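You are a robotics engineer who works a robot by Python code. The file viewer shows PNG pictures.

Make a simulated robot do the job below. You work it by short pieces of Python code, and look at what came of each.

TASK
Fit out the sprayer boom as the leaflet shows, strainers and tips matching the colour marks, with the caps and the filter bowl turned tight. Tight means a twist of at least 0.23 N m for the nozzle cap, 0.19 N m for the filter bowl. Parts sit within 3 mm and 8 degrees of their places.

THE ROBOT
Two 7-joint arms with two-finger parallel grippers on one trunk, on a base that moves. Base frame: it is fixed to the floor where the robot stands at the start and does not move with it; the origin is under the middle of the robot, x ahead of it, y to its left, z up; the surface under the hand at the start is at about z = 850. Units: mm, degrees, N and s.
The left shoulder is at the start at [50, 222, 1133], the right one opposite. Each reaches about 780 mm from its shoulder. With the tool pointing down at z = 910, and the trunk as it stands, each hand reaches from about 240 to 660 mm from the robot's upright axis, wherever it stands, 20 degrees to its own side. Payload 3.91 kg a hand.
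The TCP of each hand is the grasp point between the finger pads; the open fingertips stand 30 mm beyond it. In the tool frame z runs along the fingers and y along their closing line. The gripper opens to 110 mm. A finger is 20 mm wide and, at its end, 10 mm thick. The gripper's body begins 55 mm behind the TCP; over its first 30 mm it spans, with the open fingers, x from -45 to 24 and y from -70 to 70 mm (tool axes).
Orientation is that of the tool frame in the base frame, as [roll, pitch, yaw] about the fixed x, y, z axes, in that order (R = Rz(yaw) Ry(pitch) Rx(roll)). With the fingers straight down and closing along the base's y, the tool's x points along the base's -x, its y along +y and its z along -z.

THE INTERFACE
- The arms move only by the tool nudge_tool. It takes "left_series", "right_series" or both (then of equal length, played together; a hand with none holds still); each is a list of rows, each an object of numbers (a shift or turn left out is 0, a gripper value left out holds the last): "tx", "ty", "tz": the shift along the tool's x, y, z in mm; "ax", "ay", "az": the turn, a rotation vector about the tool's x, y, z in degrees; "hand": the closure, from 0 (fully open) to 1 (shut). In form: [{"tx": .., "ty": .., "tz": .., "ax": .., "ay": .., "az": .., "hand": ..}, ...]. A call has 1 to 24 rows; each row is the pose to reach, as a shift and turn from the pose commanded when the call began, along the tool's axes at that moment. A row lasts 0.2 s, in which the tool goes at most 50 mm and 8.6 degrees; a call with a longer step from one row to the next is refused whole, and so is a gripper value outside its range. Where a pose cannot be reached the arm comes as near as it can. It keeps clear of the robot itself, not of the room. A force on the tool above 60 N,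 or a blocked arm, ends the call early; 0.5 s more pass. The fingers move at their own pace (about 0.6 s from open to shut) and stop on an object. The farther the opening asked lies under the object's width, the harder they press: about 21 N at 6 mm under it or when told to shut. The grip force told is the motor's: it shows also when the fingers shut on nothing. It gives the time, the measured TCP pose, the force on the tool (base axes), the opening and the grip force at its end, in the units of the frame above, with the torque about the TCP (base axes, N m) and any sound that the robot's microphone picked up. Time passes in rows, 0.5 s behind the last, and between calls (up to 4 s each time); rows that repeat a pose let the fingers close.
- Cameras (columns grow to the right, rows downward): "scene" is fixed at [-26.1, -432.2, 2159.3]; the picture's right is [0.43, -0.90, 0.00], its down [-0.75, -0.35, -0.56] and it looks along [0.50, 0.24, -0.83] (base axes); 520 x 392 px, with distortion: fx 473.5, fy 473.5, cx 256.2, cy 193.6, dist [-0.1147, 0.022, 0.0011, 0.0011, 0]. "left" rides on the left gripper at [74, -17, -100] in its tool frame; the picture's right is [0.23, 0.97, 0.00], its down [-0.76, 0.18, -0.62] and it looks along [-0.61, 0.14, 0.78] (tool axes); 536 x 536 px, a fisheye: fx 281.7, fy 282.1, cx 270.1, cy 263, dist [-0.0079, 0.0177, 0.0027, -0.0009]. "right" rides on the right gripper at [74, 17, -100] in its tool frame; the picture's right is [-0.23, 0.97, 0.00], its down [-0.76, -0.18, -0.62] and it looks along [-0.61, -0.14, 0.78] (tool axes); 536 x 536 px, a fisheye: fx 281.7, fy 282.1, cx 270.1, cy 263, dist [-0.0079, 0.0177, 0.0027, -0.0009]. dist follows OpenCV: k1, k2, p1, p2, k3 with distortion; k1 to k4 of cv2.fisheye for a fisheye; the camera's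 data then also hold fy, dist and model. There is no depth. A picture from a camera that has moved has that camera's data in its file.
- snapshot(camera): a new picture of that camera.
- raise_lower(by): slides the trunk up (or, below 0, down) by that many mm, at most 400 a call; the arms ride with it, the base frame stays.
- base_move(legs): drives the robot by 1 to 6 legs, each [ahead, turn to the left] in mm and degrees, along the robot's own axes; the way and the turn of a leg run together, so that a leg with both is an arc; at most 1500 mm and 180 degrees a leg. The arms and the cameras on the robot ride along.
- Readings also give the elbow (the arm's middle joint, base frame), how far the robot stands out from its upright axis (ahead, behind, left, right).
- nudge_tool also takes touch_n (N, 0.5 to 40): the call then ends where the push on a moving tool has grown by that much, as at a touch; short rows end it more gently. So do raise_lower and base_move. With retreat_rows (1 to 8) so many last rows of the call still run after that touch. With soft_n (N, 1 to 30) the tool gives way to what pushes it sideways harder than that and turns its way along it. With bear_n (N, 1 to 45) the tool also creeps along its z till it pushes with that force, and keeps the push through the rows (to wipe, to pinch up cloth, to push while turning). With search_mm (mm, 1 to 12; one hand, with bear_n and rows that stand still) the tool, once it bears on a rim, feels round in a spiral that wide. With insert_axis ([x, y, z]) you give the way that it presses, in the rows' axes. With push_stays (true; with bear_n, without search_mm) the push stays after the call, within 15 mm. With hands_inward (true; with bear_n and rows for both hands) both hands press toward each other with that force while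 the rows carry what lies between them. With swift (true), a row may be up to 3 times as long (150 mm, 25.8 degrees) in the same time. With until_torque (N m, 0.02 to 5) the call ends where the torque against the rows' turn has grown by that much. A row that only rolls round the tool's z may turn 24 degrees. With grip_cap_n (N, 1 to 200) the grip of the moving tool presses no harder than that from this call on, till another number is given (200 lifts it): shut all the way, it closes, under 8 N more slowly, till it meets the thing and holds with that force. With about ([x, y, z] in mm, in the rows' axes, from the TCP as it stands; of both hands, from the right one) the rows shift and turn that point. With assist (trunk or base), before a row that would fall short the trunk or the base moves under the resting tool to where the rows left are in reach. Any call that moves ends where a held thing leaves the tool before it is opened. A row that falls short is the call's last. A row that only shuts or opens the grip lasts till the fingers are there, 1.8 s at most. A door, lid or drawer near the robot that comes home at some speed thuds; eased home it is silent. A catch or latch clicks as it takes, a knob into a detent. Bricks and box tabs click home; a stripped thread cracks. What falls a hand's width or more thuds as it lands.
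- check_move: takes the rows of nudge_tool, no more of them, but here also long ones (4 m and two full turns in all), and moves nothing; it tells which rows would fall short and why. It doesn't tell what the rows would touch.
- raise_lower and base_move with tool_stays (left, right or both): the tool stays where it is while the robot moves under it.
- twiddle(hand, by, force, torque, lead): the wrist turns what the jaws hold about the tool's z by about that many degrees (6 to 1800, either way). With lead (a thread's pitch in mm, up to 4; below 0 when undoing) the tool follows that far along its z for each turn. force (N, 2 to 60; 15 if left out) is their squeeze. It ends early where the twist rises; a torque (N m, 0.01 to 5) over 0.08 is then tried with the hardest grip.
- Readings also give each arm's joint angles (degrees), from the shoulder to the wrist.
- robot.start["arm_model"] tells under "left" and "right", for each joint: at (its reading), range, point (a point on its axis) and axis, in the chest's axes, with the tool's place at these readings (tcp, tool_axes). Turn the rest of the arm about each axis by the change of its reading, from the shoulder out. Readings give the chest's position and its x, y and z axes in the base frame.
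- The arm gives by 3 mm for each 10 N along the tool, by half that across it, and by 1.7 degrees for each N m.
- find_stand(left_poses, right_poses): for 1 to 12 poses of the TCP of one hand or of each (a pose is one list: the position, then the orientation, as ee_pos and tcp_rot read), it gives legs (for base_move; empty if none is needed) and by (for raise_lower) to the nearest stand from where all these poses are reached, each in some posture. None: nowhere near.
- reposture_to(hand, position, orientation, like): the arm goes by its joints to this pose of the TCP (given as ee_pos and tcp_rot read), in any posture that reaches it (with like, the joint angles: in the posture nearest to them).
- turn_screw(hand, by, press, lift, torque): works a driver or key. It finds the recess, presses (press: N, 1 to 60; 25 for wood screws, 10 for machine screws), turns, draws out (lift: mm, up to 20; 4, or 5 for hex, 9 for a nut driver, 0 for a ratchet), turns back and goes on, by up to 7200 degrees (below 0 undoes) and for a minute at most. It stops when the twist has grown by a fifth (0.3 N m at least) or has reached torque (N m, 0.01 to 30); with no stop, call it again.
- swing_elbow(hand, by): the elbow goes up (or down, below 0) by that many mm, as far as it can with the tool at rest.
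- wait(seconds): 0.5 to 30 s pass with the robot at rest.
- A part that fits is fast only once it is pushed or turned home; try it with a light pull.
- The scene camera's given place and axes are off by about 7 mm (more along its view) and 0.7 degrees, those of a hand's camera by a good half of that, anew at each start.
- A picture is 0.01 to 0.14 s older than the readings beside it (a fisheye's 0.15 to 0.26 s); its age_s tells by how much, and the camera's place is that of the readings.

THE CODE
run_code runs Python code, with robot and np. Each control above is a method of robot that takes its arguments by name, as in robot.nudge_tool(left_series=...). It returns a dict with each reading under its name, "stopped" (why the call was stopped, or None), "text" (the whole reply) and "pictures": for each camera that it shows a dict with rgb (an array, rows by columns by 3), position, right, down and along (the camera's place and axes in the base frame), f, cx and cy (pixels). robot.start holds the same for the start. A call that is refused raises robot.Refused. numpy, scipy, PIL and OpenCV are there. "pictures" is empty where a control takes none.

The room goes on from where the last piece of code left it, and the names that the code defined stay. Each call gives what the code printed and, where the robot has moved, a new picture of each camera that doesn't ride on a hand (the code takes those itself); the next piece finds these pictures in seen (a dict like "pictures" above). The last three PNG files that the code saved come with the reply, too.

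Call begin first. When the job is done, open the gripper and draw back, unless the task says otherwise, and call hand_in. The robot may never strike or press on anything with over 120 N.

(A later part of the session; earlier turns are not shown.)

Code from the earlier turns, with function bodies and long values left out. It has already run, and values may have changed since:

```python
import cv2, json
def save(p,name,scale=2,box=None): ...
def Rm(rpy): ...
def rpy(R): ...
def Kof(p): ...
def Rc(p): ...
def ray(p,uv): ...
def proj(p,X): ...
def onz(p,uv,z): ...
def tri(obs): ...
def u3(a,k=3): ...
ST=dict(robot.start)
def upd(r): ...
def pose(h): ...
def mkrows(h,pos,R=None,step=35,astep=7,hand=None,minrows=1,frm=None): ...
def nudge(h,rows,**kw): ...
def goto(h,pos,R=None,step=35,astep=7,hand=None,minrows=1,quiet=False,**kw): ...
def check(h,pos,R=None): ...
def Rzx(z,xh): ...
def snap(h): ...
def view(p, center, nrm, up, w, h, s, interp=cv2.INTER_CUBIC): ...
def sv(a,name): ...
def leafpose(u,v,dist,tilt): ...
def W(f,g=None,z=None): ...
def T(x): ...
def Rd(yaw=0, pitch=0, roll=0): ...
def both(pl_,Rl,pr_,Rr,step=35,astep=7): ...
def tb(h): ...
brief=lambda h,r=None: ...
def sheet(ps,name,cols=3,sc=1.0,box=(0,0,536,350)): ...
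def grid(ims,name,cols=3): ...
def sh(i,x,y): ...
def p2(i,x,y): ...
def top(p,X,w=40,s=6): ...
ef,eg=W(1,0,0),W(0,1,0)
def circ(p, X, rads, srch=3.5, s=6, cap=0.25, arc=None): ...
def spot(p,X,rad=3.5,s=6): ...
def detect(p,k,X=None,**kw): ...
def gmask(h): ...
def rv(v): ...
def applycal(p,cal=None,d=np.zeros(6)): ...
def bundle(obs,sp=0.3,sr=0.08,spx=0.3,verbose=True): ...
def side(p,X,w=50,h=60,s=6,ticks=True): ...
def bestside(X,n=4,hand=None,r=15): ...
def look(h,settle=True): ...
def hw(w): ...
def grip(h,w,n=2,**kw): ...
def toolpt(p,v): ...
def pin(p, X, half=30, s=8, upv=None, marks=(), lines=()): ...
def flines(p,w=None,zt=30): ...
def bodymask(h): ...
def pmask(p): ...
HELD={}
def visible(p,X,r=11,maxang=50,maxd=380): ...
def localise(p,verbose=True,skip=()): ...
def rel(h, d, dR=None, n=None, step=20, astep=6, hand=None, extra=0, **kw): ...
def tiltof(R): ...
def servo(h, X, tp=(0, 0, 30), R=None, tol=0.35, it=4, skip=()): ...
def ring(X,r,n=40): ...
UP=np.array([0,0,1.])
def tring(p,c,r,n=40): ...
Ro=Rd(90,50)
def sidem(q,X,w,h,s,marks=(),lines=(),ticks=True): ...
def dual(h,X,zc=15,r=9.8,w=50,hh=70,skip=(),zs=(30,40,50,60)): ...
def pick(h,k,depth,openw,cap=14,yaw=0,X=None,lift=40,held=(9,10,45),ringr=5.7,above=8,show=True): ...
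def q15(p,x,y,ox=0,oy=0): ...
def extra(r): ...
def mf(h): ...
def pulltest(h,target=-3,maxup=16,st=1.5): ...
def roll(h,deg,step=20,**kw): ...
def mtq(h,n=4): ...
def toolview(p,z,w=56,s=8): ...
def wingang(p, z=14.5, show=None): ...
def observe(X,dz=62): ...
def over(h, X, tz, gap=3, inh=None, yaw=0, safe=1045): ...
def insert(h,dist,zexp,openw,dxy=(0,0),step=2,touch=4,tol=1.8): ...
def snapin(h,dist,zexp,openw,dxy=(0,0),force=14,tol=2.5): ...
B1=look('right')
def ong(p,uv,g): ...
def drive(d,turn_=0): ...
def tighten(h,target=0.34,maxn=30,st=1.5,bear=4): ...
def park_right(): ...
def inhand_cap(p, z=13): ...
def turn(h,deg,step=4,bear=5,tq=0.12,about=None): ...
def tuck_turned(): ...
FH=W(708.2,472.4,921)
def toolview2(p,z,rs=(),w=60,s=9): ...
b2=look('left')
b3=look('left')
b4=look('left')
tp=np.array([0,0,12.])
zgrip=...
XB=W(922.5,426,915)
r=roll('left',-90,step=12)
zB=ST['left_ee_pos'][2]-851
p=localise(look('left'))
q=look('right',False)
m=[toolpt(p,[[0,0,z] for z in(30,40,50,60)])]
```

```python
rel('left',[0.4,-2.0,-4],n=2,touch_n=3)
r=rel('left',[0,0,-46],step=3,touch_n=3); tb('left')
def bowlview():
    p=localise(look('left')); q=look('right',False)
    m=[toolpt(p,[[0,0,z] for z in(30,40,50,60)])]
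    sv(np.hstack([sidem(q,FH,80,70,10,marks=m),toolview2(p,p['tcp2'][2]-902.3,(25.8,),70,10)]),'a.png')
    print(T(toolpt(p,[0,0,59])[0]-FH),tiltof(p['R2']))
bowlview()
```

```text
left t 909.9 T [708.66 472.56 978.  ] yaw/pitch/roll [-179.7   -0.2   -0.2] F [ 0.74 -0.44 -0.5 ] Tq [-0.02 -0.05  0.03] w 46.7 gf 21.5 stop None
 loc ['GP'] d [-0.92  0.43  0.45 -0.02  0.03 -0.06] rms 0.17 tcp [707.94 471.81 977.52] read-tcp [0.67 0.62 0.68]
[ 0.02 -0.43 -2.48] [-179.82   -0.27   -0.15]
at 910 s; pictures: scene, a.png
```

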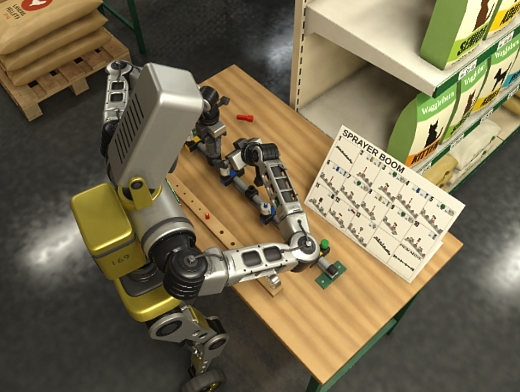

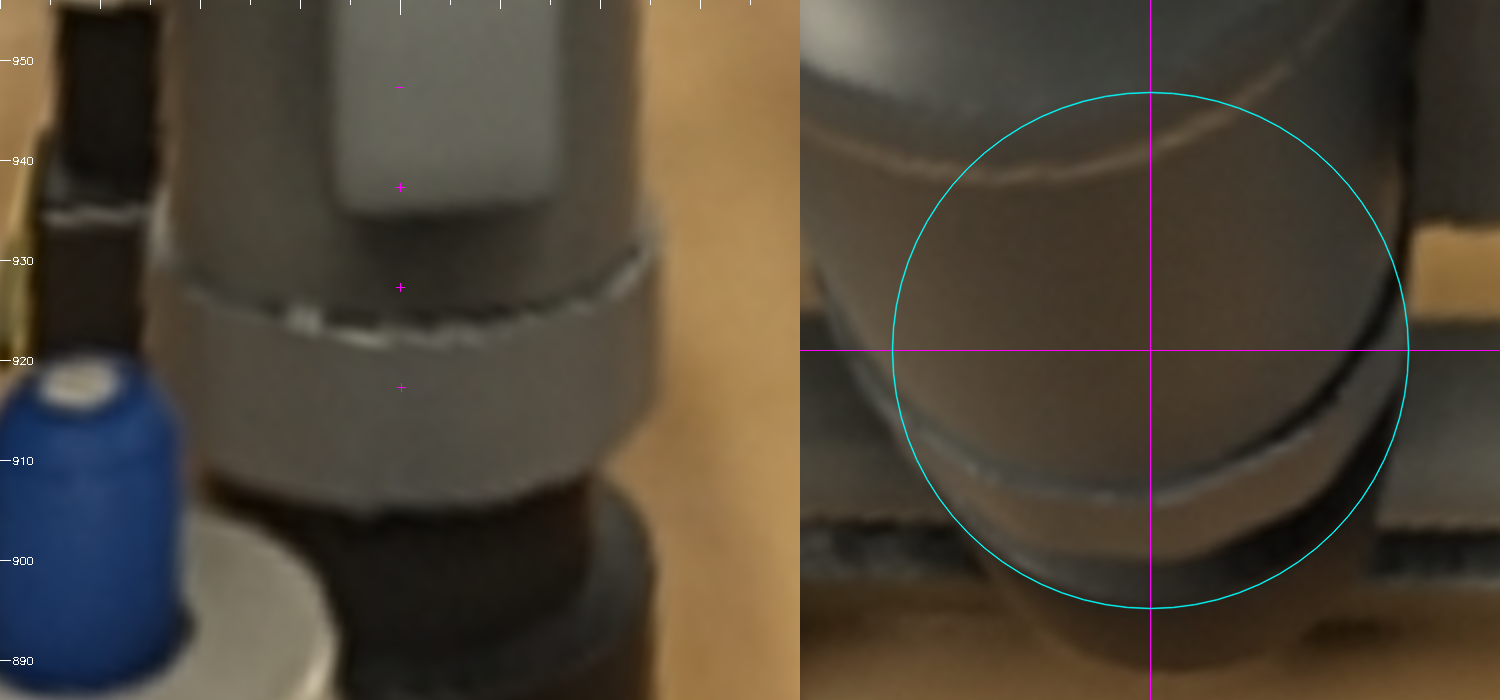

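```python
r=rel('left',[0,0.2,-20],step=1,touch_n=3); tb('left')
bowlview()
goto('right',W(690,270,1045),Ro,quiet=True)
```

```text
left t 912.8 T [708.53 471.63 970.7 ] yaw/pitch/roll [-179.7   -0.1   -0.2] F [ 0.87  0.5  -0.4 ] Tq [ 0.02  0.06 -0.01] w 46.7 gf 21.2 stop stopped in row 9 (left hand): the force on the tool changed by as much as was asked; the commanded pose now lies on the row's line, as far along as the tool got
no features
[ -0.12   0.9  -10.52] [-179.88   -0.04   -0.24]
at 914 s; pictures: scene, a.png
```

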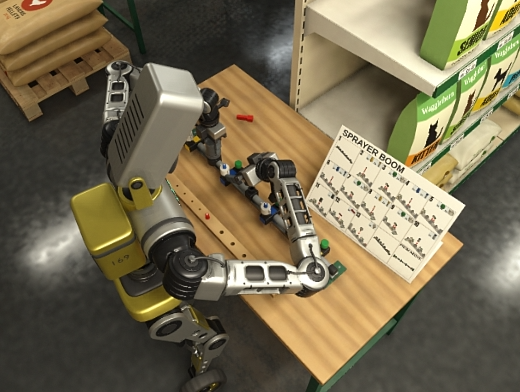

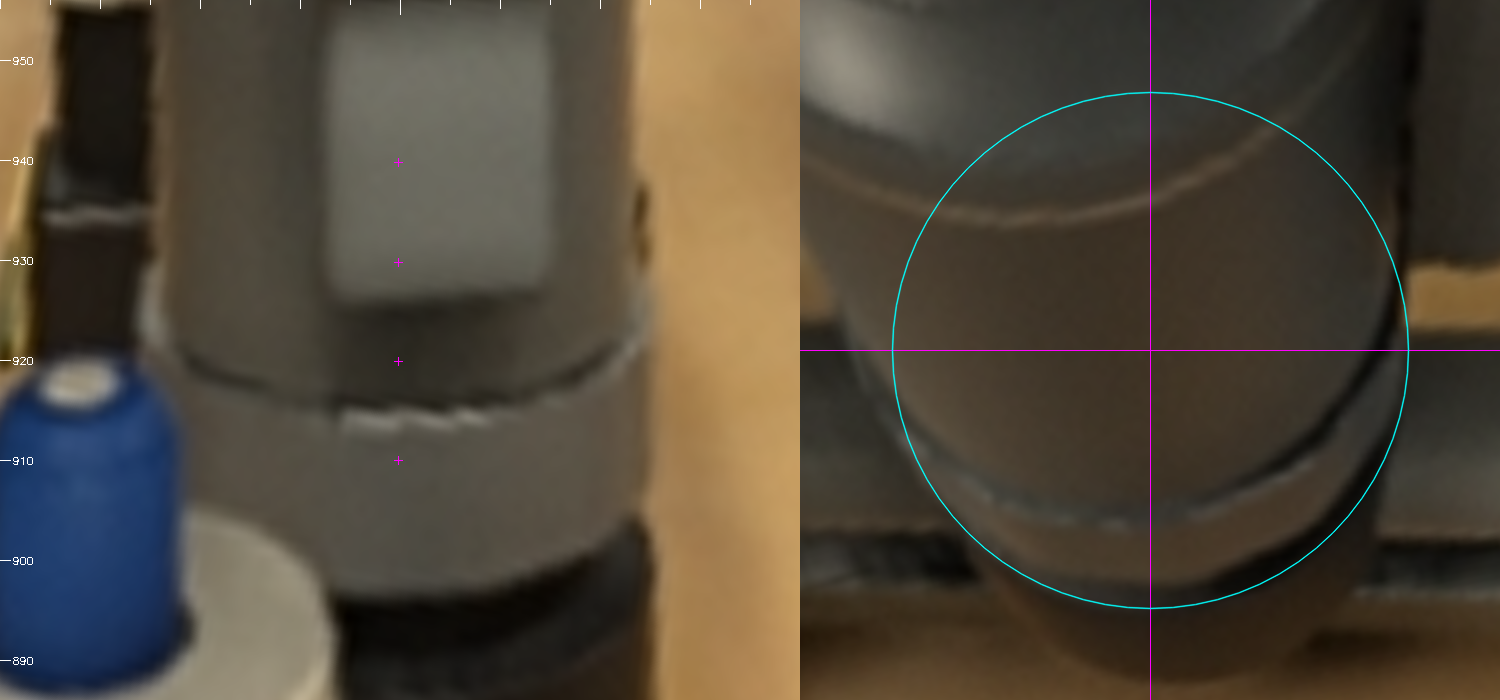

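```python
for i in range(3):
    r=turn('left',70,step=5,bear=5,tq=0.12)
    if r['stopped']: break
print(ST['left_joint angles'])
```

```text
left t 917.6 T [708.15 472.99 971.1 ] yaw/pitch/roll [110.3  -0.1  -0. ] F [0.29 0.34 3.1 ] Tq [0.01 0.02 0.06] w 46.7 gf 20.9 stop None
left t 920.8 T [707.83 471.98 969.6 ] yaw/pitch/roll [40.4  0.1  0. ] F [-1.88  2.78  2.3 ] Tq [-0.07  0.01  0.06] w 46.6 gf 20.9 stop None
left t 924.0 T [707.12 473.09 969.  ] yaw/pitch/roll [-29.7   0.1  -0. ] F [-1.87  3.    5.  ] Tq [-0.02  0.08  0.05] w 46.6 gf 20.4 stop None
[67.1, 74.1, -76.5, 125.7, -100.0, 86.5, -146.2]
at 924 s; pictures: scene
```

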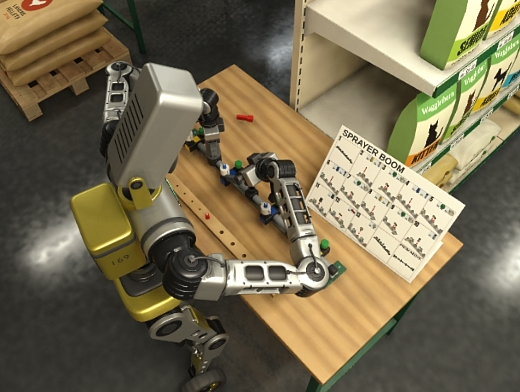

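```python
def regrip(h,back=280,openw=62):
    z0=ST[h+'_ee_pos'][2]; p0=pose(h)[0]
    grip(h,openw,n=2)
    r=roll(h,-back,step=20); extra(r)
    y=tiltof(pose(h)[1])[0]
    goto(h,np.r_[FH[:2],z0],Rd(y),quiet=True,minrows=2)
    grip(h,0,n=3); tb(h)
regrip('left')
for i in range(4):
    r=turn('left',70,step=5,bear=4,tq=0.11)
    if r['stopped']: break
print(ST['left_joint angles'])
```

```text
left t 930.0 T [707.47 472.04 968.3 ] yaw/pitch/roll [-110.2   -0.    -0.1] F [-4.89  1.67  1.  ] Tq [0.11 0.12 0.  ] w 47.2 gf 20.7 stop None
left t 933.2 T [707.28 471.74 968.2 ] yaw/pitch/roll [-179.6   -0.1   -0.2] F [-4.85  0.59  3.9 ] Tq [0.15 0.14 0.04] w 47.2 gf 20.7 stop None
left t 936.4 T [707.62 472.21 967.8 ] yaw/pitch/roll [110.4   0.2  -0.2] F [-5.9   1.99  5.8 ] Tq [0.05 0.11 0.04] w 47.2 gf 21.4 stop None
left t 939.7 T [708.66 472.56 967.4 ] yaw/pitch/roll [40.1 -0.  -0.1] F [-6.38  2.32  3.3 ] Tq [-0.15 -0.32  0.02] w 47.2 gf 21.7 stop None
left t 942.9 T [708.9  471.03 966.3 ] yaw/pitch/roll [-29.6  -0.1   0.1] F [-6.19  3.39  4.6 ] Tq [0.   0.04 0.  ] w 47.2 gf 21.0 stop None
[59.4, 73.1, -68.5, 125.2, -101.5, 88.5, -146.6]
at 943 s; pictures: scene
```

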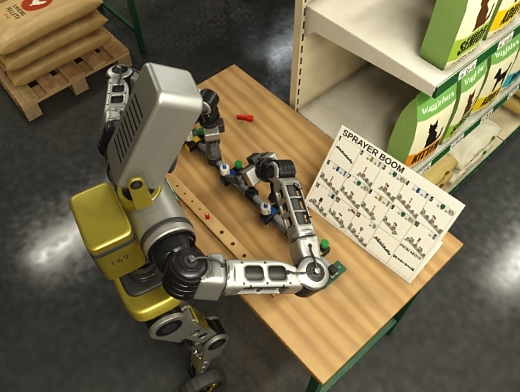

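```python
FH=FH+W(-1.2,0.4,0)
regrip('left')
for i in range(4):
    r=turn('left',70,step=4,bear=4,tq=0.11)
    if r['stopped']: break
print(ST['left_joint angles'])
bowlview()
```

```text
left t 949.5 T [707.62 471.45 967.2 ] yaw/pitch/roll [-109.9    0.2    0. ] F [ 2.42 -3.74 -0.1 ] Tq [ 0.07 -0.    0.02] w 47.0 gf 20.6 stop None
left t 953.5 T [707.06 472.73 965.4 ] yaw/pitch/roll [-179.5   -0.     0.1] F [ 4.11 -1.14  1.8 ] Tq [0.02 0.03 0.04] w 47.0 gf 21.1 stop None
left t 957.5 T [707.76 472.38 965.9 ] yaw/pitch/roll [110.1   0.1   0.1] F [4.66 0.09 2.3 ] Tq [0.02 0.04 0.04] w 47.0 gf 21.4 stop None
left t 961.4 T [708.15 471.25 964.1 ] yaw/pitch/roll [40.6 -0.   0. ] F [5.3  1.36 4.6 ] Tq [-0.03  0.17  0.03] w 47.0 gf 20.9 stop None
left t 965.4 T [708.58 471.76 963.1 ] yaw/pitch/roll [-29.7   0.2  -0.1] F [ 5.34 -1.69  4.7 ] Tq [0.09 0.22 0.03] w 47.0 gf 20.9 stop None
[53.5, 72.7, -63.1, 125.4, -103.3, 89.0, -147.0]
no features
[  1.96  -1.04 -16.42] [-29.79   0.35   0.08]
at 966 s; pictures: scene, a.png
```

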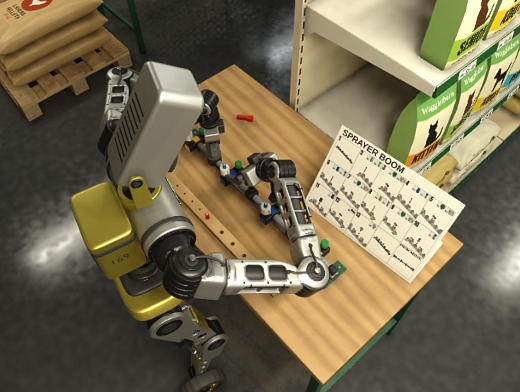

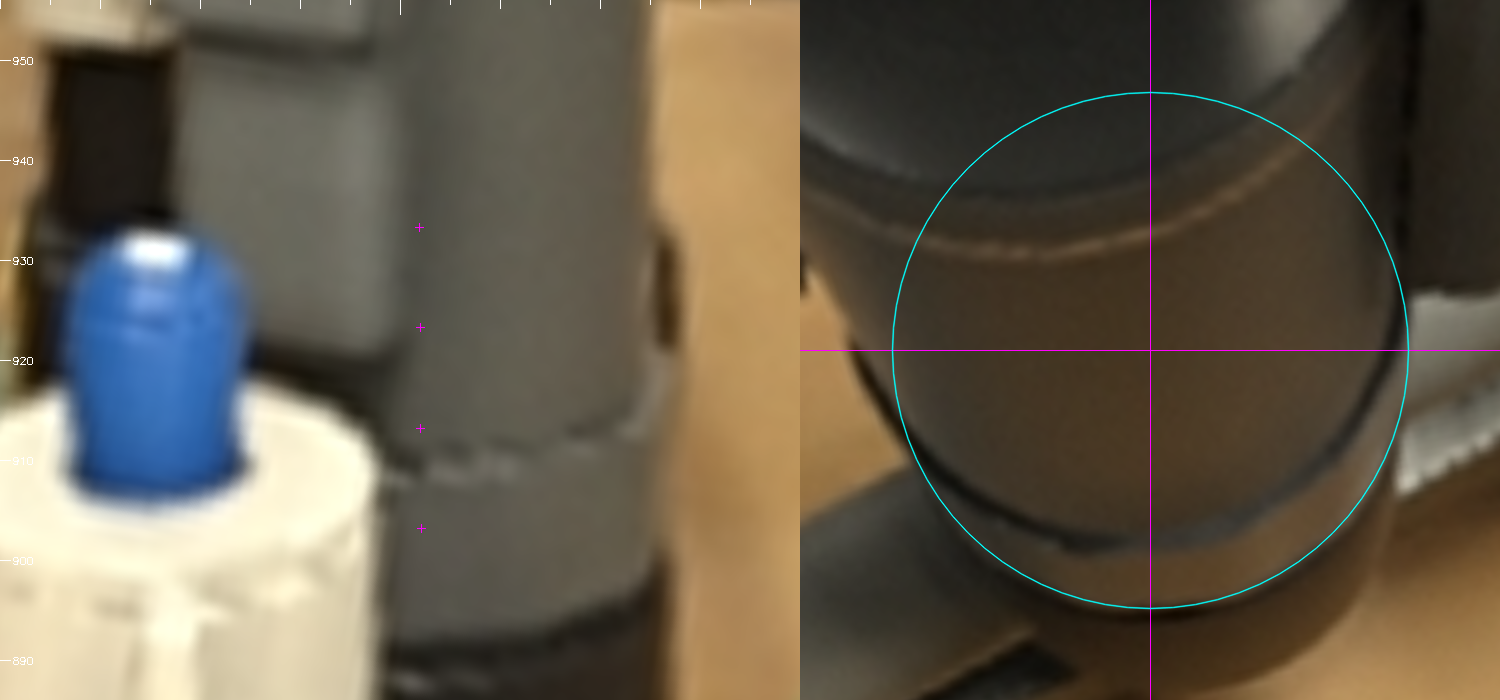

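```python
FH=FH+W(0.6,-0.1,0)
regrip('left')
for i in range(4):
    r=turn('left',70,step=3,bear=4,tq=0.1)
    if r['stopped']: break
print(ST['left_joint angles'])
bowlview()
```

```text
left t 971.8 T [708.53 473.6  962.  ] yaw/pitch/roll [-110.     0.4    0. ] F [ 1.78 -2.06 -0.7 ] Tq [-0.12 -0.15 -0.02] w 47.5 gf 21.2 stop None
left t 977.4 T [708.96 471.39 962.2 ] yaw/pitch/roll [-179.8    0.3    0.1] F [ 3.48 -3.93  3.2 ] Tq [-0.07  0.03  0.06] w 47.5 gf 21.1 stop None
left t 982.6 T [709.28 471.42 961.7 ] yaw/pitch/roll [110.2  -0.1   0.1] F [ 2.54 -4.02  3.7 ] Tq [0.03 0.07 0.05] w 47.5 gf 20.9 stop None
left t 987.8 T [707.07 471.97 960.9 ] yaw/pitch/roll [40.3 -0.5 -0. ] F [-0.87 -4.21  3.8 ] Tq [0.05 0.1  0.02] w 47.5 gf 21.0 stop None
left t 993.0 T [706.52 472.71 960.3 ] yaw/pitch/roll [-29.7  -0.2  -0.1] F [-1.8  -0.14  5.5 ] Tq [-0.01  0.02  0.06] w 47.5 gf 21.0 stop None
[49.9, 72.1, -60.1, 125.0, -104.1, 89.5, -147.5]
no features
[ -0.58   0.76 -19.75] [-29.71  -0.08  -0.16]
at 993 s; pictures: scene, a.png
```

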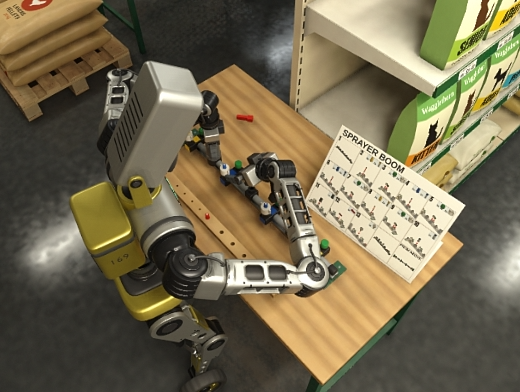

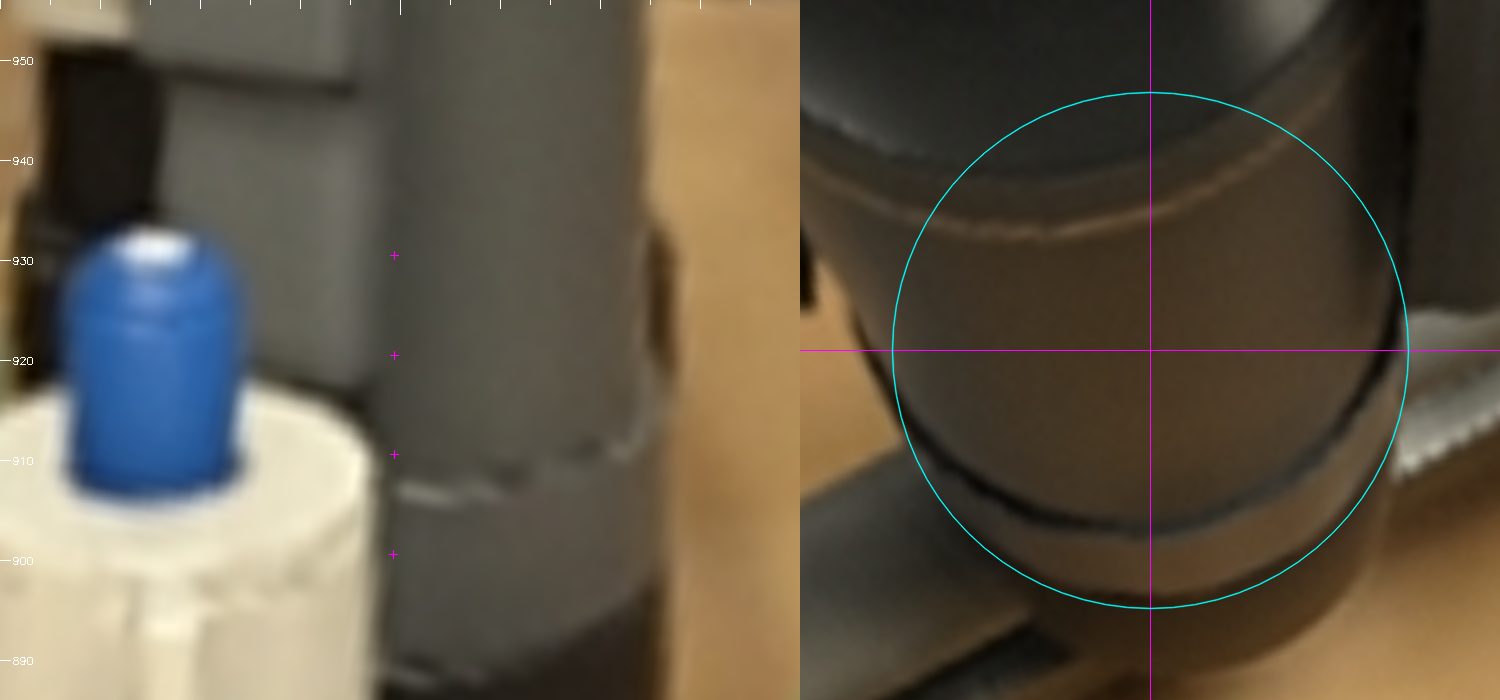

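```python
regrip('left',back=200)
for i in range(4):
    r=turn('left',46,step=2,bear=4,tq=0.1)
    if r['stopped']: break
print(ST['left_joint angles'])
```

```text
left t 998.7 T [706.8  472.83 961.9 ] yaw/pitch/roll [170.1  -0.1  -0.1] F [0.26 0.66 0.3 ] Tq [0.03 0.01 0.01] w 47.2 gf 21.0 stop None
left t 1000.5 T [706.85 472.97 961.8 ] yaw/pitch/roll [162.8  -0.1  -0.2] F [-0.46 -0.2   0.1 ] Tq [-0.    0.01 -0.03] w 47.2 gf 21.3 stop stopped in row 5 (left hand): the torque grew by the amount asked; the commanded pose is now the measured one
  >> stopped in row 5 (left hand): the torque grew by the amount asked; the commanded pose is now the measured one
[41.5, 70.1, -50.1, 125.3, -106.1, 93.0, 44.5]
at 1001 s; pictures: scene
```

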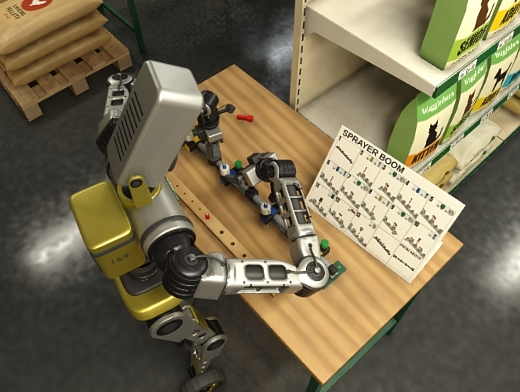

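```python
t=tighten('left',target=0.28,maxn=25,st=1.5,bear=3)
```

```text
[(161.6, 0.16, 0.12), (160.2, 0.13, 0.18), (158.8, 0.15, 0.18), (157.4, 0.21, 0.16), (155.6, 0.21, 0.2), (154.5, 0.21, 0.2), (152.9, 0.23, 0.22), (151.4, 0.23, 0.24), (149.9, 0.27, 0.28), (148.5, 0.27, 0.3)]
left t 1020.8 T [706.9 473.1 961.8] yaw/pitch/roll [148.5  -0.2  -0.2] F [ 0.7  -0.35  2.5 ] Tq [-0.    0.05  0.28] w 47.2 gf 21.3 stop None
at 1021 s; pictures: scene
```

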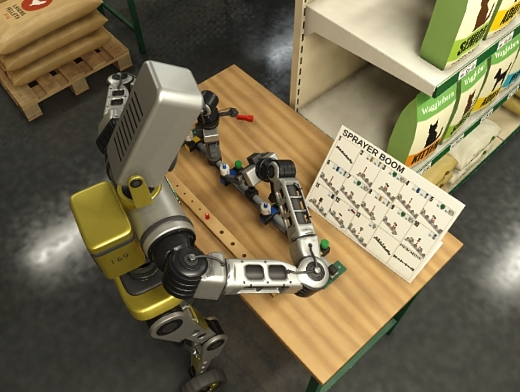

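```python
t=tighten('left',target=0.1,maxn=1,st=1.0,bear=3); print(mtq('left',6))
grip('left',66,n=2); HELD.pop('left',None); print(mtq('left',4))
rel('left',[0,0,90],step=12)
goto('left',W(800,520,1060),Rd(60),quiet=True)
goto('right',W(740,330,1020),Rd(95,50),quiet=True)
q=look('right'); sv(sidem(q,FH+UP*12,90,110,8,lines=[ring(np.r_[FH[:2],902.3],25.8)]),'a.png')
```

```text
[(147.7, 0.27, 0.29)]
left t 1022.8 T [706.9 473.1 961.8] yaw/pitch/roll [147.7  -0.1  -0.3] F [-0.47  0.56  5.7 ] Tq [-0.01  0.1   0.31] w 47.2 gf 20.8 stop None
[0.01 0.05 0.29]
[-0.    0.01  0.  ]
at 1036 s; pictures: scene, a.png
```

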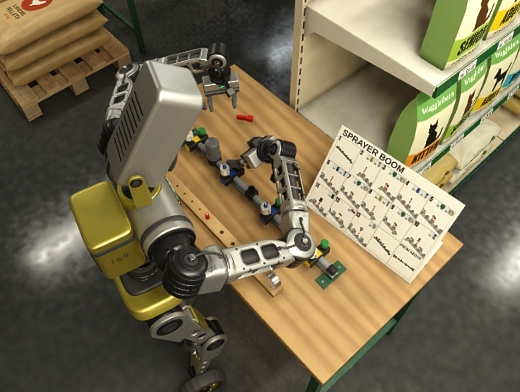

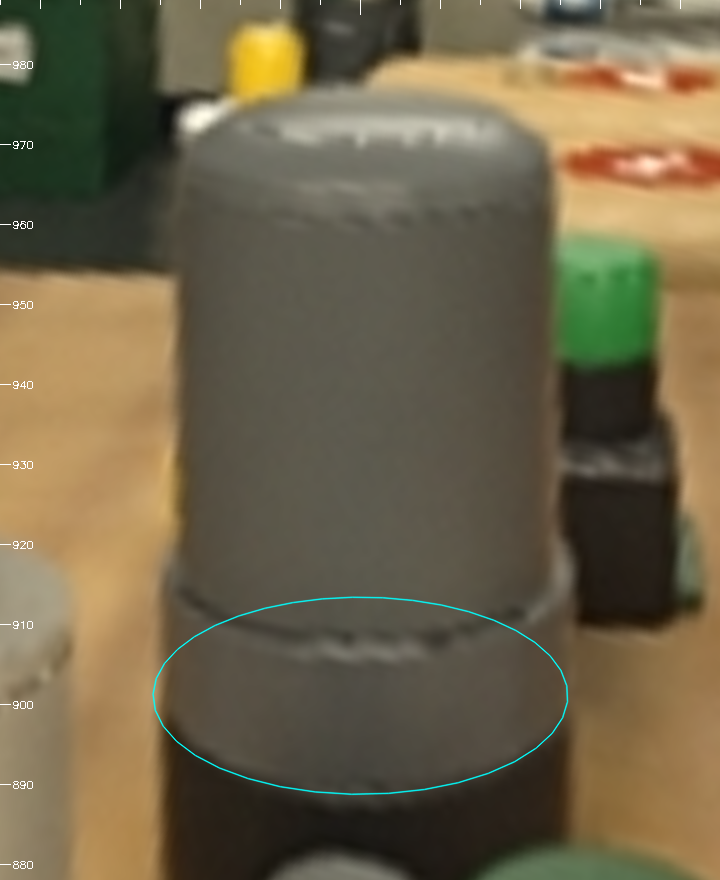

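```python
V=W(703.5,72.8,916)
goto('right',W(690,150,1070),Rd(60,20),quiet=True)
goto('right',W(765,90,1010),Rd(0),quiet=True); v1=look('right')
goto('right',W(690,75,975),Rd(0),quiet=True); v2=look('right')
goto('right',W(690,75,1030),Rd(0),quiet=True)
goto('right',W(690,30,1020),Rd(90,25),quiet=True); v3=look('right')
goto('right',W(650,70,1010),Rd(0,25),quiet=True); v4=look('right')
grid([top(p,V,40,10) for p in(v1,v2,v3,v4)]+[side(p,V-UP*5,40,40,10) for p in(v2,v3,v4,B1)],'a.png',4)
LH=W(940.6,549.7,865)
grid([top(p,LH+W(-12,17,0),80,6) for p in(b4,b3,b2)],'b.png',3)
```

```text
at 1050 s; pictures: scene, a.png, b.png
```

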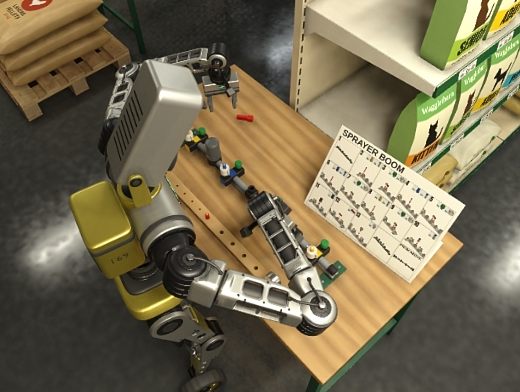

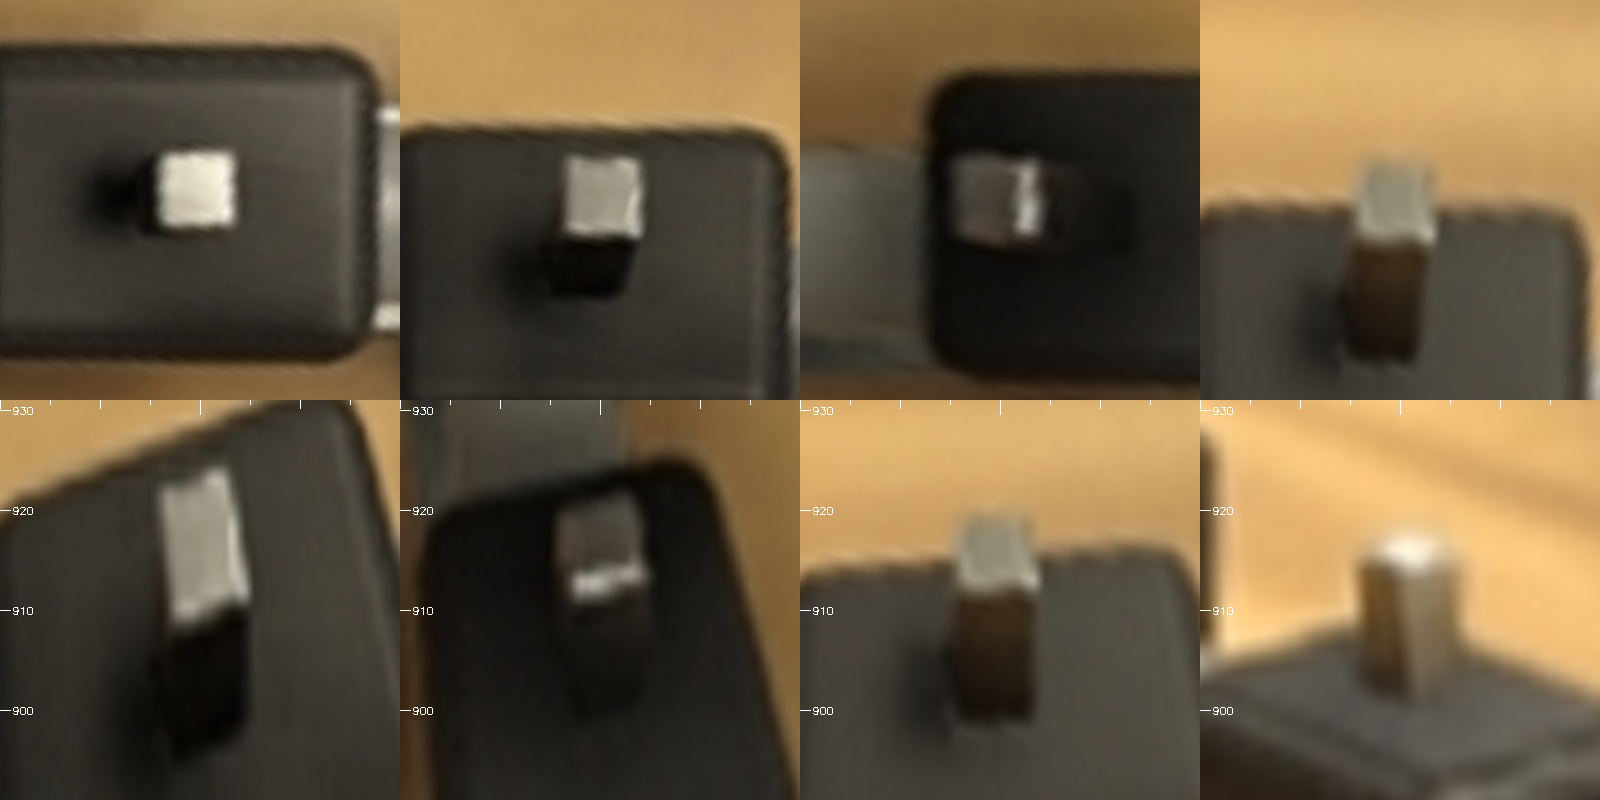

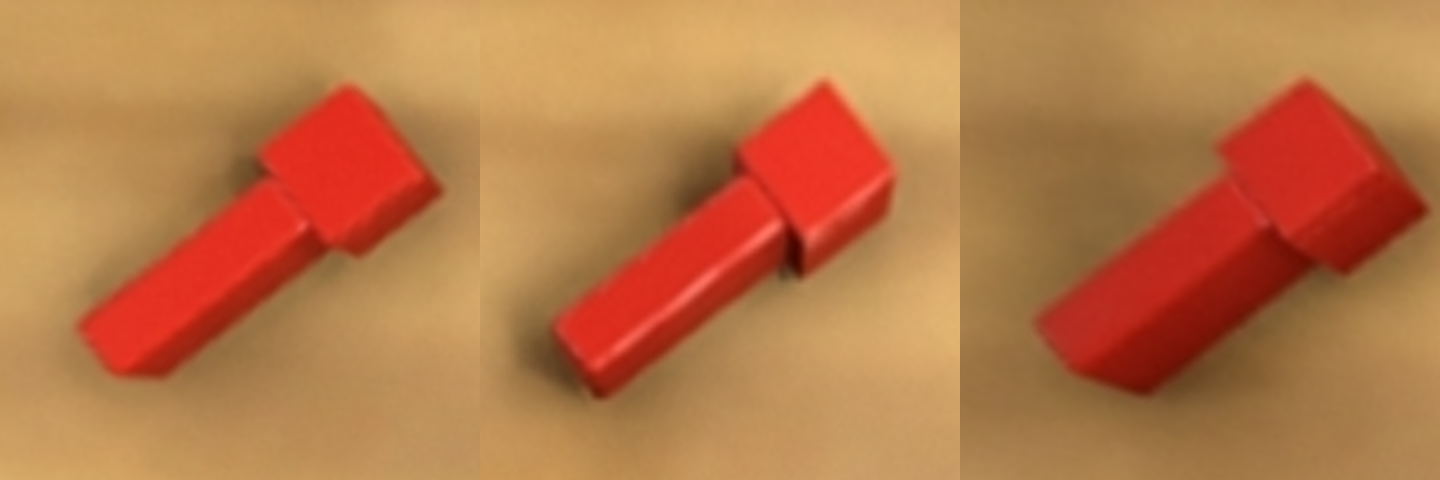

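```python
goto('right',W(640,-100,1070),Rd(45,20),quiet=True)
V=W(704.1,72.9,916); LH=W(941,549.6,865.3)
goto('left',LH+UP*110,Rd(127.7),hand=hw(36)); print(ST['left_joint angles'])
print([l for l in ST['text'].split('\n') if 'allow' in l])
p=look('left'); sv(top(p,LH+W(-12,17,0),80,6),'a.png')
```

```text
left t 1053.9 T [942.54 549.16 974.2 ] yaw/pitch/roll [127.7   0.2   0.2] F [-0.1  -0.26 -0.4 ] Tq [ 0.01 -0.01  0.01] w 36.1 gf 0.1 stop None
[66.9, 43.2, -52.8, 53.1, -115.8, 96.0, -36.9]
["left joints allow a turn about the tool's z of: [130.0, -220.0]"]
at 1054 s; pictures: scene, a.png
```

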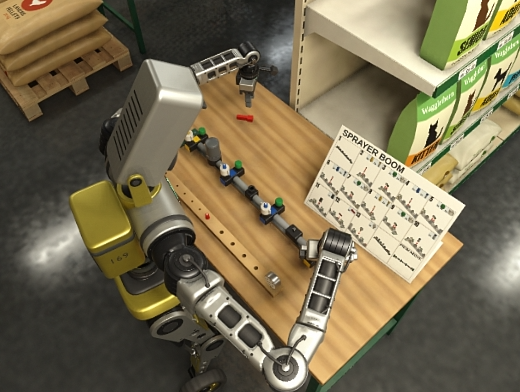

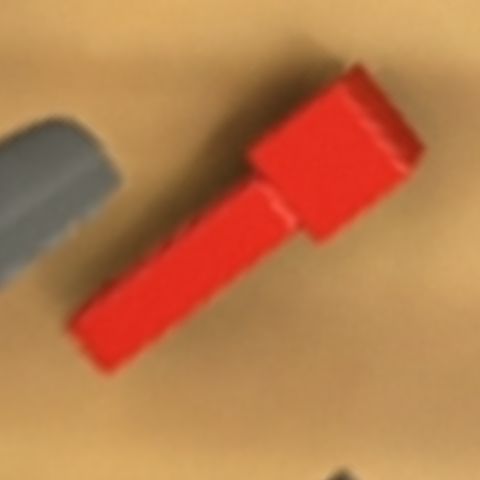

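```python
p0,R_=pose('left'); d=R_.T@(V+UP*130-p0); d2=R_.T@(V+UP*20-p0)
rows=[dict(tx=0,ty=0,tz=-80,az=60.)]+[dict(tx=float(d[0]*k),ty=float(d[1]*k),tz=float(d[2]),az=60+158.4*k) for k in(.25,.5,.75,1)]+[dict(tx=float(d2[0]),ty=float(d2[1]),tz=float(d2[2]),az=218.4)]
print(robot.check_move(left_series=rows)['text'])
goto('left',LH+UP*40,Rd(127.7),step=12)
p=look('left'); sv(toolview2(p,p['tcp2'][2]-865.3,(),50,14),'a.png'); print(T(toolpt(p,[0,0,30])[0]-LH),tiltof(p['R2']))
```

```text
left hand would fall short: row 5, 6 (row 5: joint 7 at its end (1 is at the shoulder); short by 27.0 mm and 8.0 degrees; another posture of the arm reaches the last pose; with assist the robot looks for a place from which the rows are in reach)
left t 1055.9 T [939.52 549.57 905.1 ] yaw/pitch/roll [127.7  -0.2  -0.6] F [-0.15 -0.4   0.5 ] Tq [ 0.04  0.02 -0.01] w 36.1 gf 0.0 stop None
[-1.55  0.74  9.69] [127.53  -0.15  -0.43]
at 1056 s; pictures: scene, a.png
```

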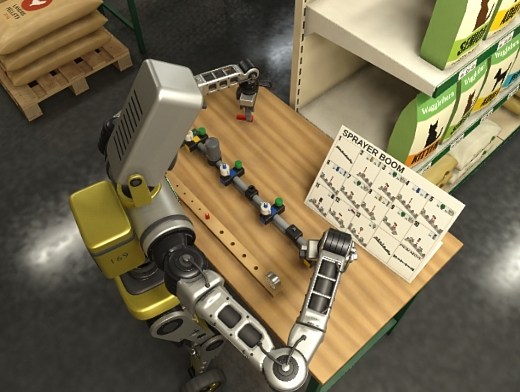

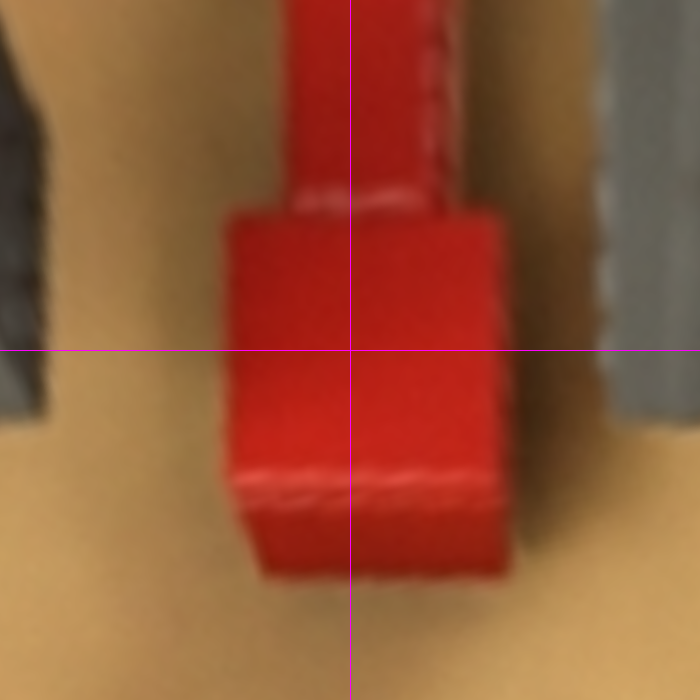

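```python
r=rel('left',[0.87,0.67,-20.3],step=4,touch_n=4); tb('left')
p=look('left'); im1=toolview2(p,p['tcp2'][2]-865.3,(),44,14)
grip('left',0,n=3,grip_cap_n=200); tb('left'); zL=ST['left_ee_pos'][2]-851
HELD['left']=(14,15,36)
rel('left',[0,0,40],step=8); tb('left')
p=look('left'); grid([im1,toolview2(p,zL-14.3,(),44,14),toolview2(p,zL,(),44,14)],'a.png',3); print(zL)
```

```text
left t 1058.0 T [939.41 550.07 886.3 ] yaw/pitch/roll [127.7  -0.2  -0.6] F [0.09 0.04 0.7 ] Tq [ 0.02 -0.    0.  ] w 36.1 gf 0.0 stop None
left t 1059.4 T [939.4  549.85 886.3 ] yaw/pitch/roll [128.1  -0.2  -0.5] F [-0.87 -0.5  -0.2 ] Tq [-0.    0.01  0.01] w 19.6 gf 21.3 stop None
left t 1061.1 T [941.44 550.42 926.3 ] yaw/pitch/roll [128.1  -0.2  -0.5] F [-0.53 -0.78  0.4 ] Tq [ 0.02 -0.02  0.  ] w 19.6 gf 20.7 stop None
35.299999999999955
at 1062 s; pictures: scene, a.png
```

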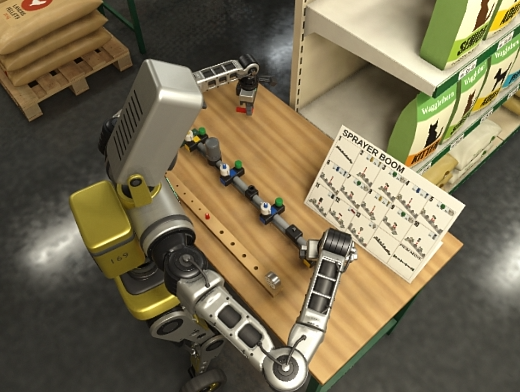

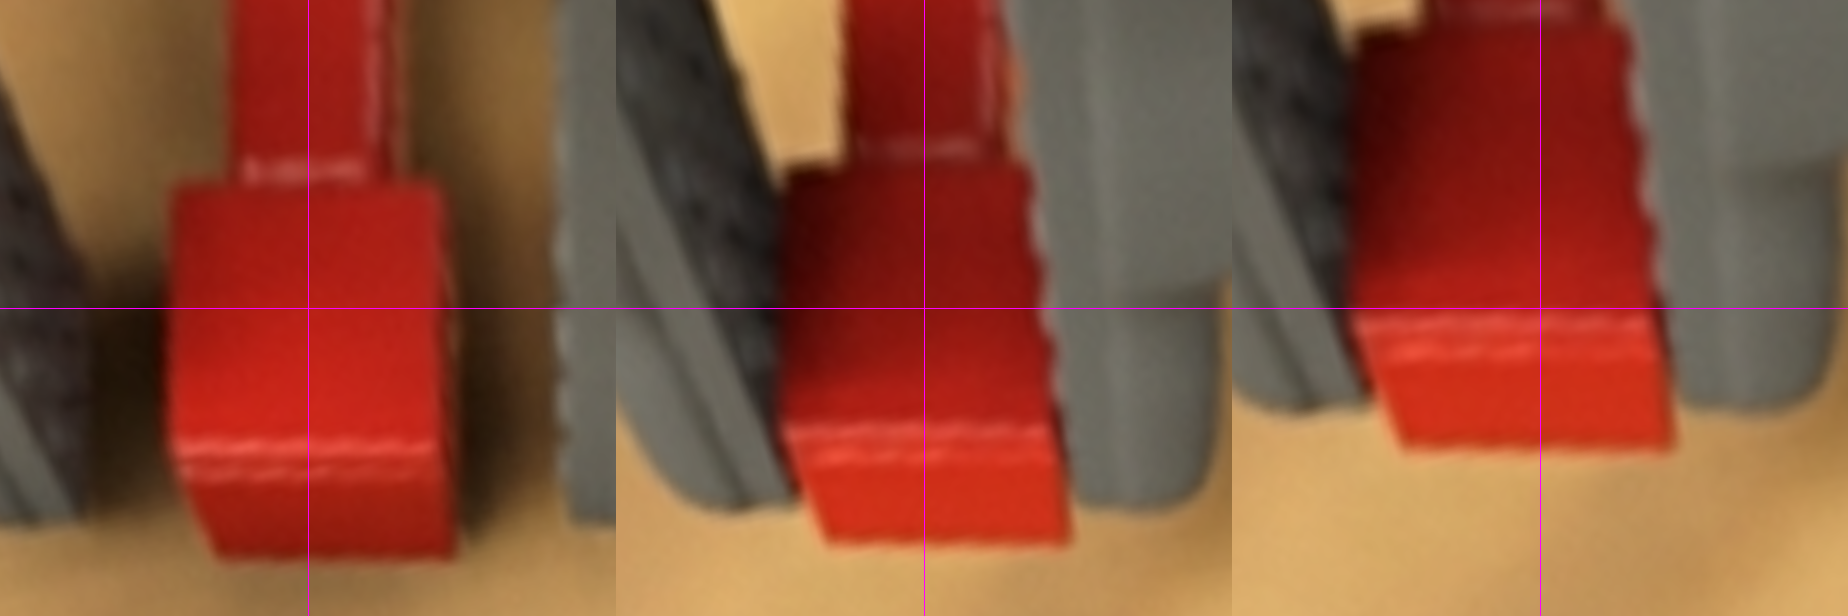

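```python
rel('left',[0,0,130],step=30)
goto('left',W(820,400,1060),Rd(30),quiet=True)
goto('left',V+UP*135,Rd(-50)); print(ST['left_joint angles'],T(ST['left_elbow']))
r=upd(robot.swing_elbow(hand='left',by=60)); extra(r); print(ST['left_joint angles'],T(ST['left_elbow'])); tb('left')
print([l for l in ST['text'].split('\n') if 'allow' in l])
print(check('left',V+UP*20,Rd(-90.7)))
```

```text
left t 1069.5 T [ 702.74   72.67 1049.5 ] yaw/pitch/roll [-49.8  -0.    0.1] F [-0.56 -0.47  0.8 ] Tq [-0.02  0.04 -0.04] w 19.6 gf 21.1 stop None
[84.6, -5.1, -80.4, 74.2, -98.1, 98.1, -139.1] [ 688.47  359.5  1201.2 ]
[98.3, -5.0, -97.0, 73.9, -79.9, 85.2, -139.6] [ 685.67  361.65 1262.8 ]
left t 1070.6 T [ 702.91   72.52 1049.6 ] yaw/pitch/roll [-49.9  -0.1   0.1] F [ 0.68 -0.79 -0.9 ] Tq [-0.04  0.04 -0.01] w 19.6 gf 20.9 stop None
[]
left hand would fall short: row 6 (row 6: joint 7 at its end (1 is at the shoulder); short by 21.0 mm and 8.0 degrees; another posture of the arm reaches the last pose; with assist the robot looks for a place from which the rows are in reach)
at 1071 s; pictures: scene
```

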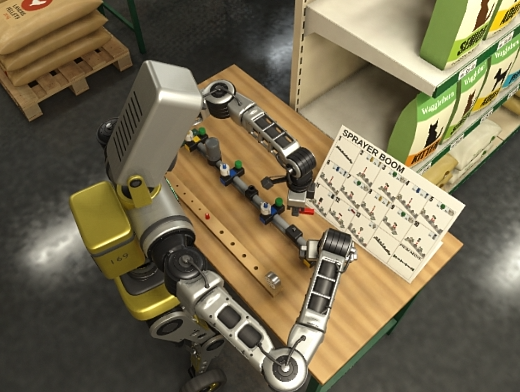

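```python
goto('right',W(600,-200,1070),Rd(45,20),quiet=True)
drive(0,13); drive(-72)
goto('left',V+UP*135,Rd(-40)); print(ST['left_joint angles'],T(ST['left_elbow']))
r=roll('left',-280); extra(r); tb('left'); print(ST['left_joint angles'],T(ST['left_elbow']))
print(check('left',V+UP*20,Rd(-90.7)))
```

```text
axis [311.26 263.19   0.  ] heading 0.5
axis [240.55 260.96   0.  ] heading 0.6999999999999993
left t 1075.4 T [ 695.46   95.36 1052.  ] yaw/pitch/roll [-39.2  -0.    0.1] F [ 0.19 -0.68 -0.2 ] Tq [-0.02  0.   -0.01] w 19.6 gf 21.3 stop None
[94.1, -23.5, -92.2, 42.0, -84.7, 90.2, -154.2] [ 557.05  349.95 1237.9 ]
left t 1078.7 T [ 694.95   96.01 1051.8 ] yaw/pitch/roll [-119.7   -0.1    0.1] F [-0.03 -0.67 -1.1 ] Tq [0.01 0.01 0.01] w 19.6 gf 20.9 stop None
[97.3, -23.3, -99.0, 43.0, -76.9, 86.8, 125.4] [ 553.53  350.26 1251.6 ]
left hand would fall short: row 1, 2, 3, 4, 5, 6 (row 1: joint 2 at its end (1 is at the shoulder); short by 10.0 mm and 2.0 degrees; no clear posture reaches the last pose from here; it does with the base 100.0 mm ahead and 0.0 to the left; it does with the tool turned by [-14.0, -5.0, 0.0] degrees about the base axes; with assist the robot looks for a place from which the rows are in reach)
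at 1079 s; pictures: scene
```

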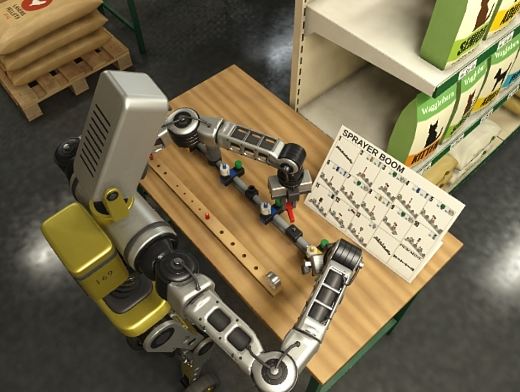

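```python
drive(0,-9); tb('left'); tb('right')
print(check('left',V+UP*110,Rd(-90.7)),check('left',V+UP*20,Rd(-90.7)))
goto('left',V+UP*110,Rd(-90.7)); print(ST['left_joint angles'],T(ST['left_elbow']))
print(check('left',V+UP*15,Rd(-90.7)))
```

```text
axis [239.1 263.5   0. ] heading -8.599999999999998
left t 1080.0 T [ 662.84   26.33 1049.6 ] yaw/pitch/roll [-128.2   -0.1   -0.1] F [-0.05 -0.13 -0.2 ] Tq [0.   0.   0.03] w 19.6 gf 20.9 stop None
right t 1080.0 T [ 556.7 -179.3 1072.5] yaw/pitch/roll [48.7 20.  -0.3] F [-0.53 -0.78 -1.1 ] Tq [0.03 0.01 0.02] w 109.5 gf 0.2 stop None
every row is in reach every row is in reach
left t 1081.6 T [ 704.95   73.1  1026.4 ] yaw/pitch/roll [-90.5  -0.1   0. ] F [-1.03  0.86 -0.6 ] Tq [ 0.   -0.01  0.01] w 19.6 gf 21.0 stop None
[94.2, -14.8, -100.5, 48.0, -79.4, 84.2, 160.0] [ 586.97  335.39 1242.9 ]
every row is in reach
at 1082 s; pictures: scene
```

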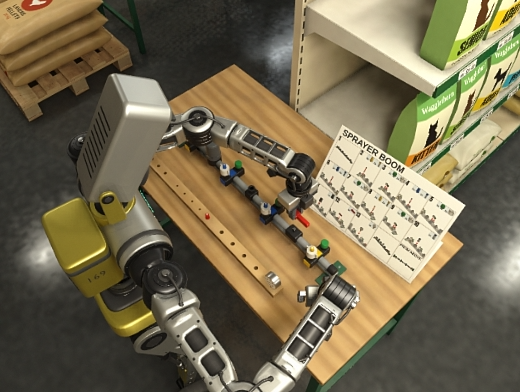

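```python
goto('left',V+UP*72,Rd(-90.7),step=12)
p=look('left')
def sqview(p,z,hs,w=44,s=14):
    im=toolview(p,z,w,s); c=int(w*s/2)
    for h_ in hs: cv2.rectangle(im,(int(c-h_*s),int(c-h_*s)),(int(c+h_*s),int(c+h_*s)),(0,255,255),1)
    return im
print(T(toolpt(p,[0,0,35.3])[0]-V),tiltof(p['R2']))
Rr=Rd(20,45); pr_=V-W(np.cos(np.radians(20)),np.sin(np.radians(20)),0)*130; pr_[2]=1000
print(T(pr_),check('right',pr_,Rr))
grid([sqview(p,p['tcp2'][2]-916,(3.85,)),sqview(p,35.3,(9.8,))],'a.png',2)
```

```text
left t 1082.8 T [702.95  71.45 988.4 ] yaw/pitch/roll [-90.6  -0.1   0.1] F [ 1.03 -0.86 -0.7 ] Tq [ 0.01 -0.01  0.06] w 19.6 gf 21.0 stop None
[-0.8  -1.33 36.67] [-90.77  -0.14   0.15]
[ 581.94   28.44 1000.  ] every row is in reach
at 1083 s; pictures: scene, a.png
```

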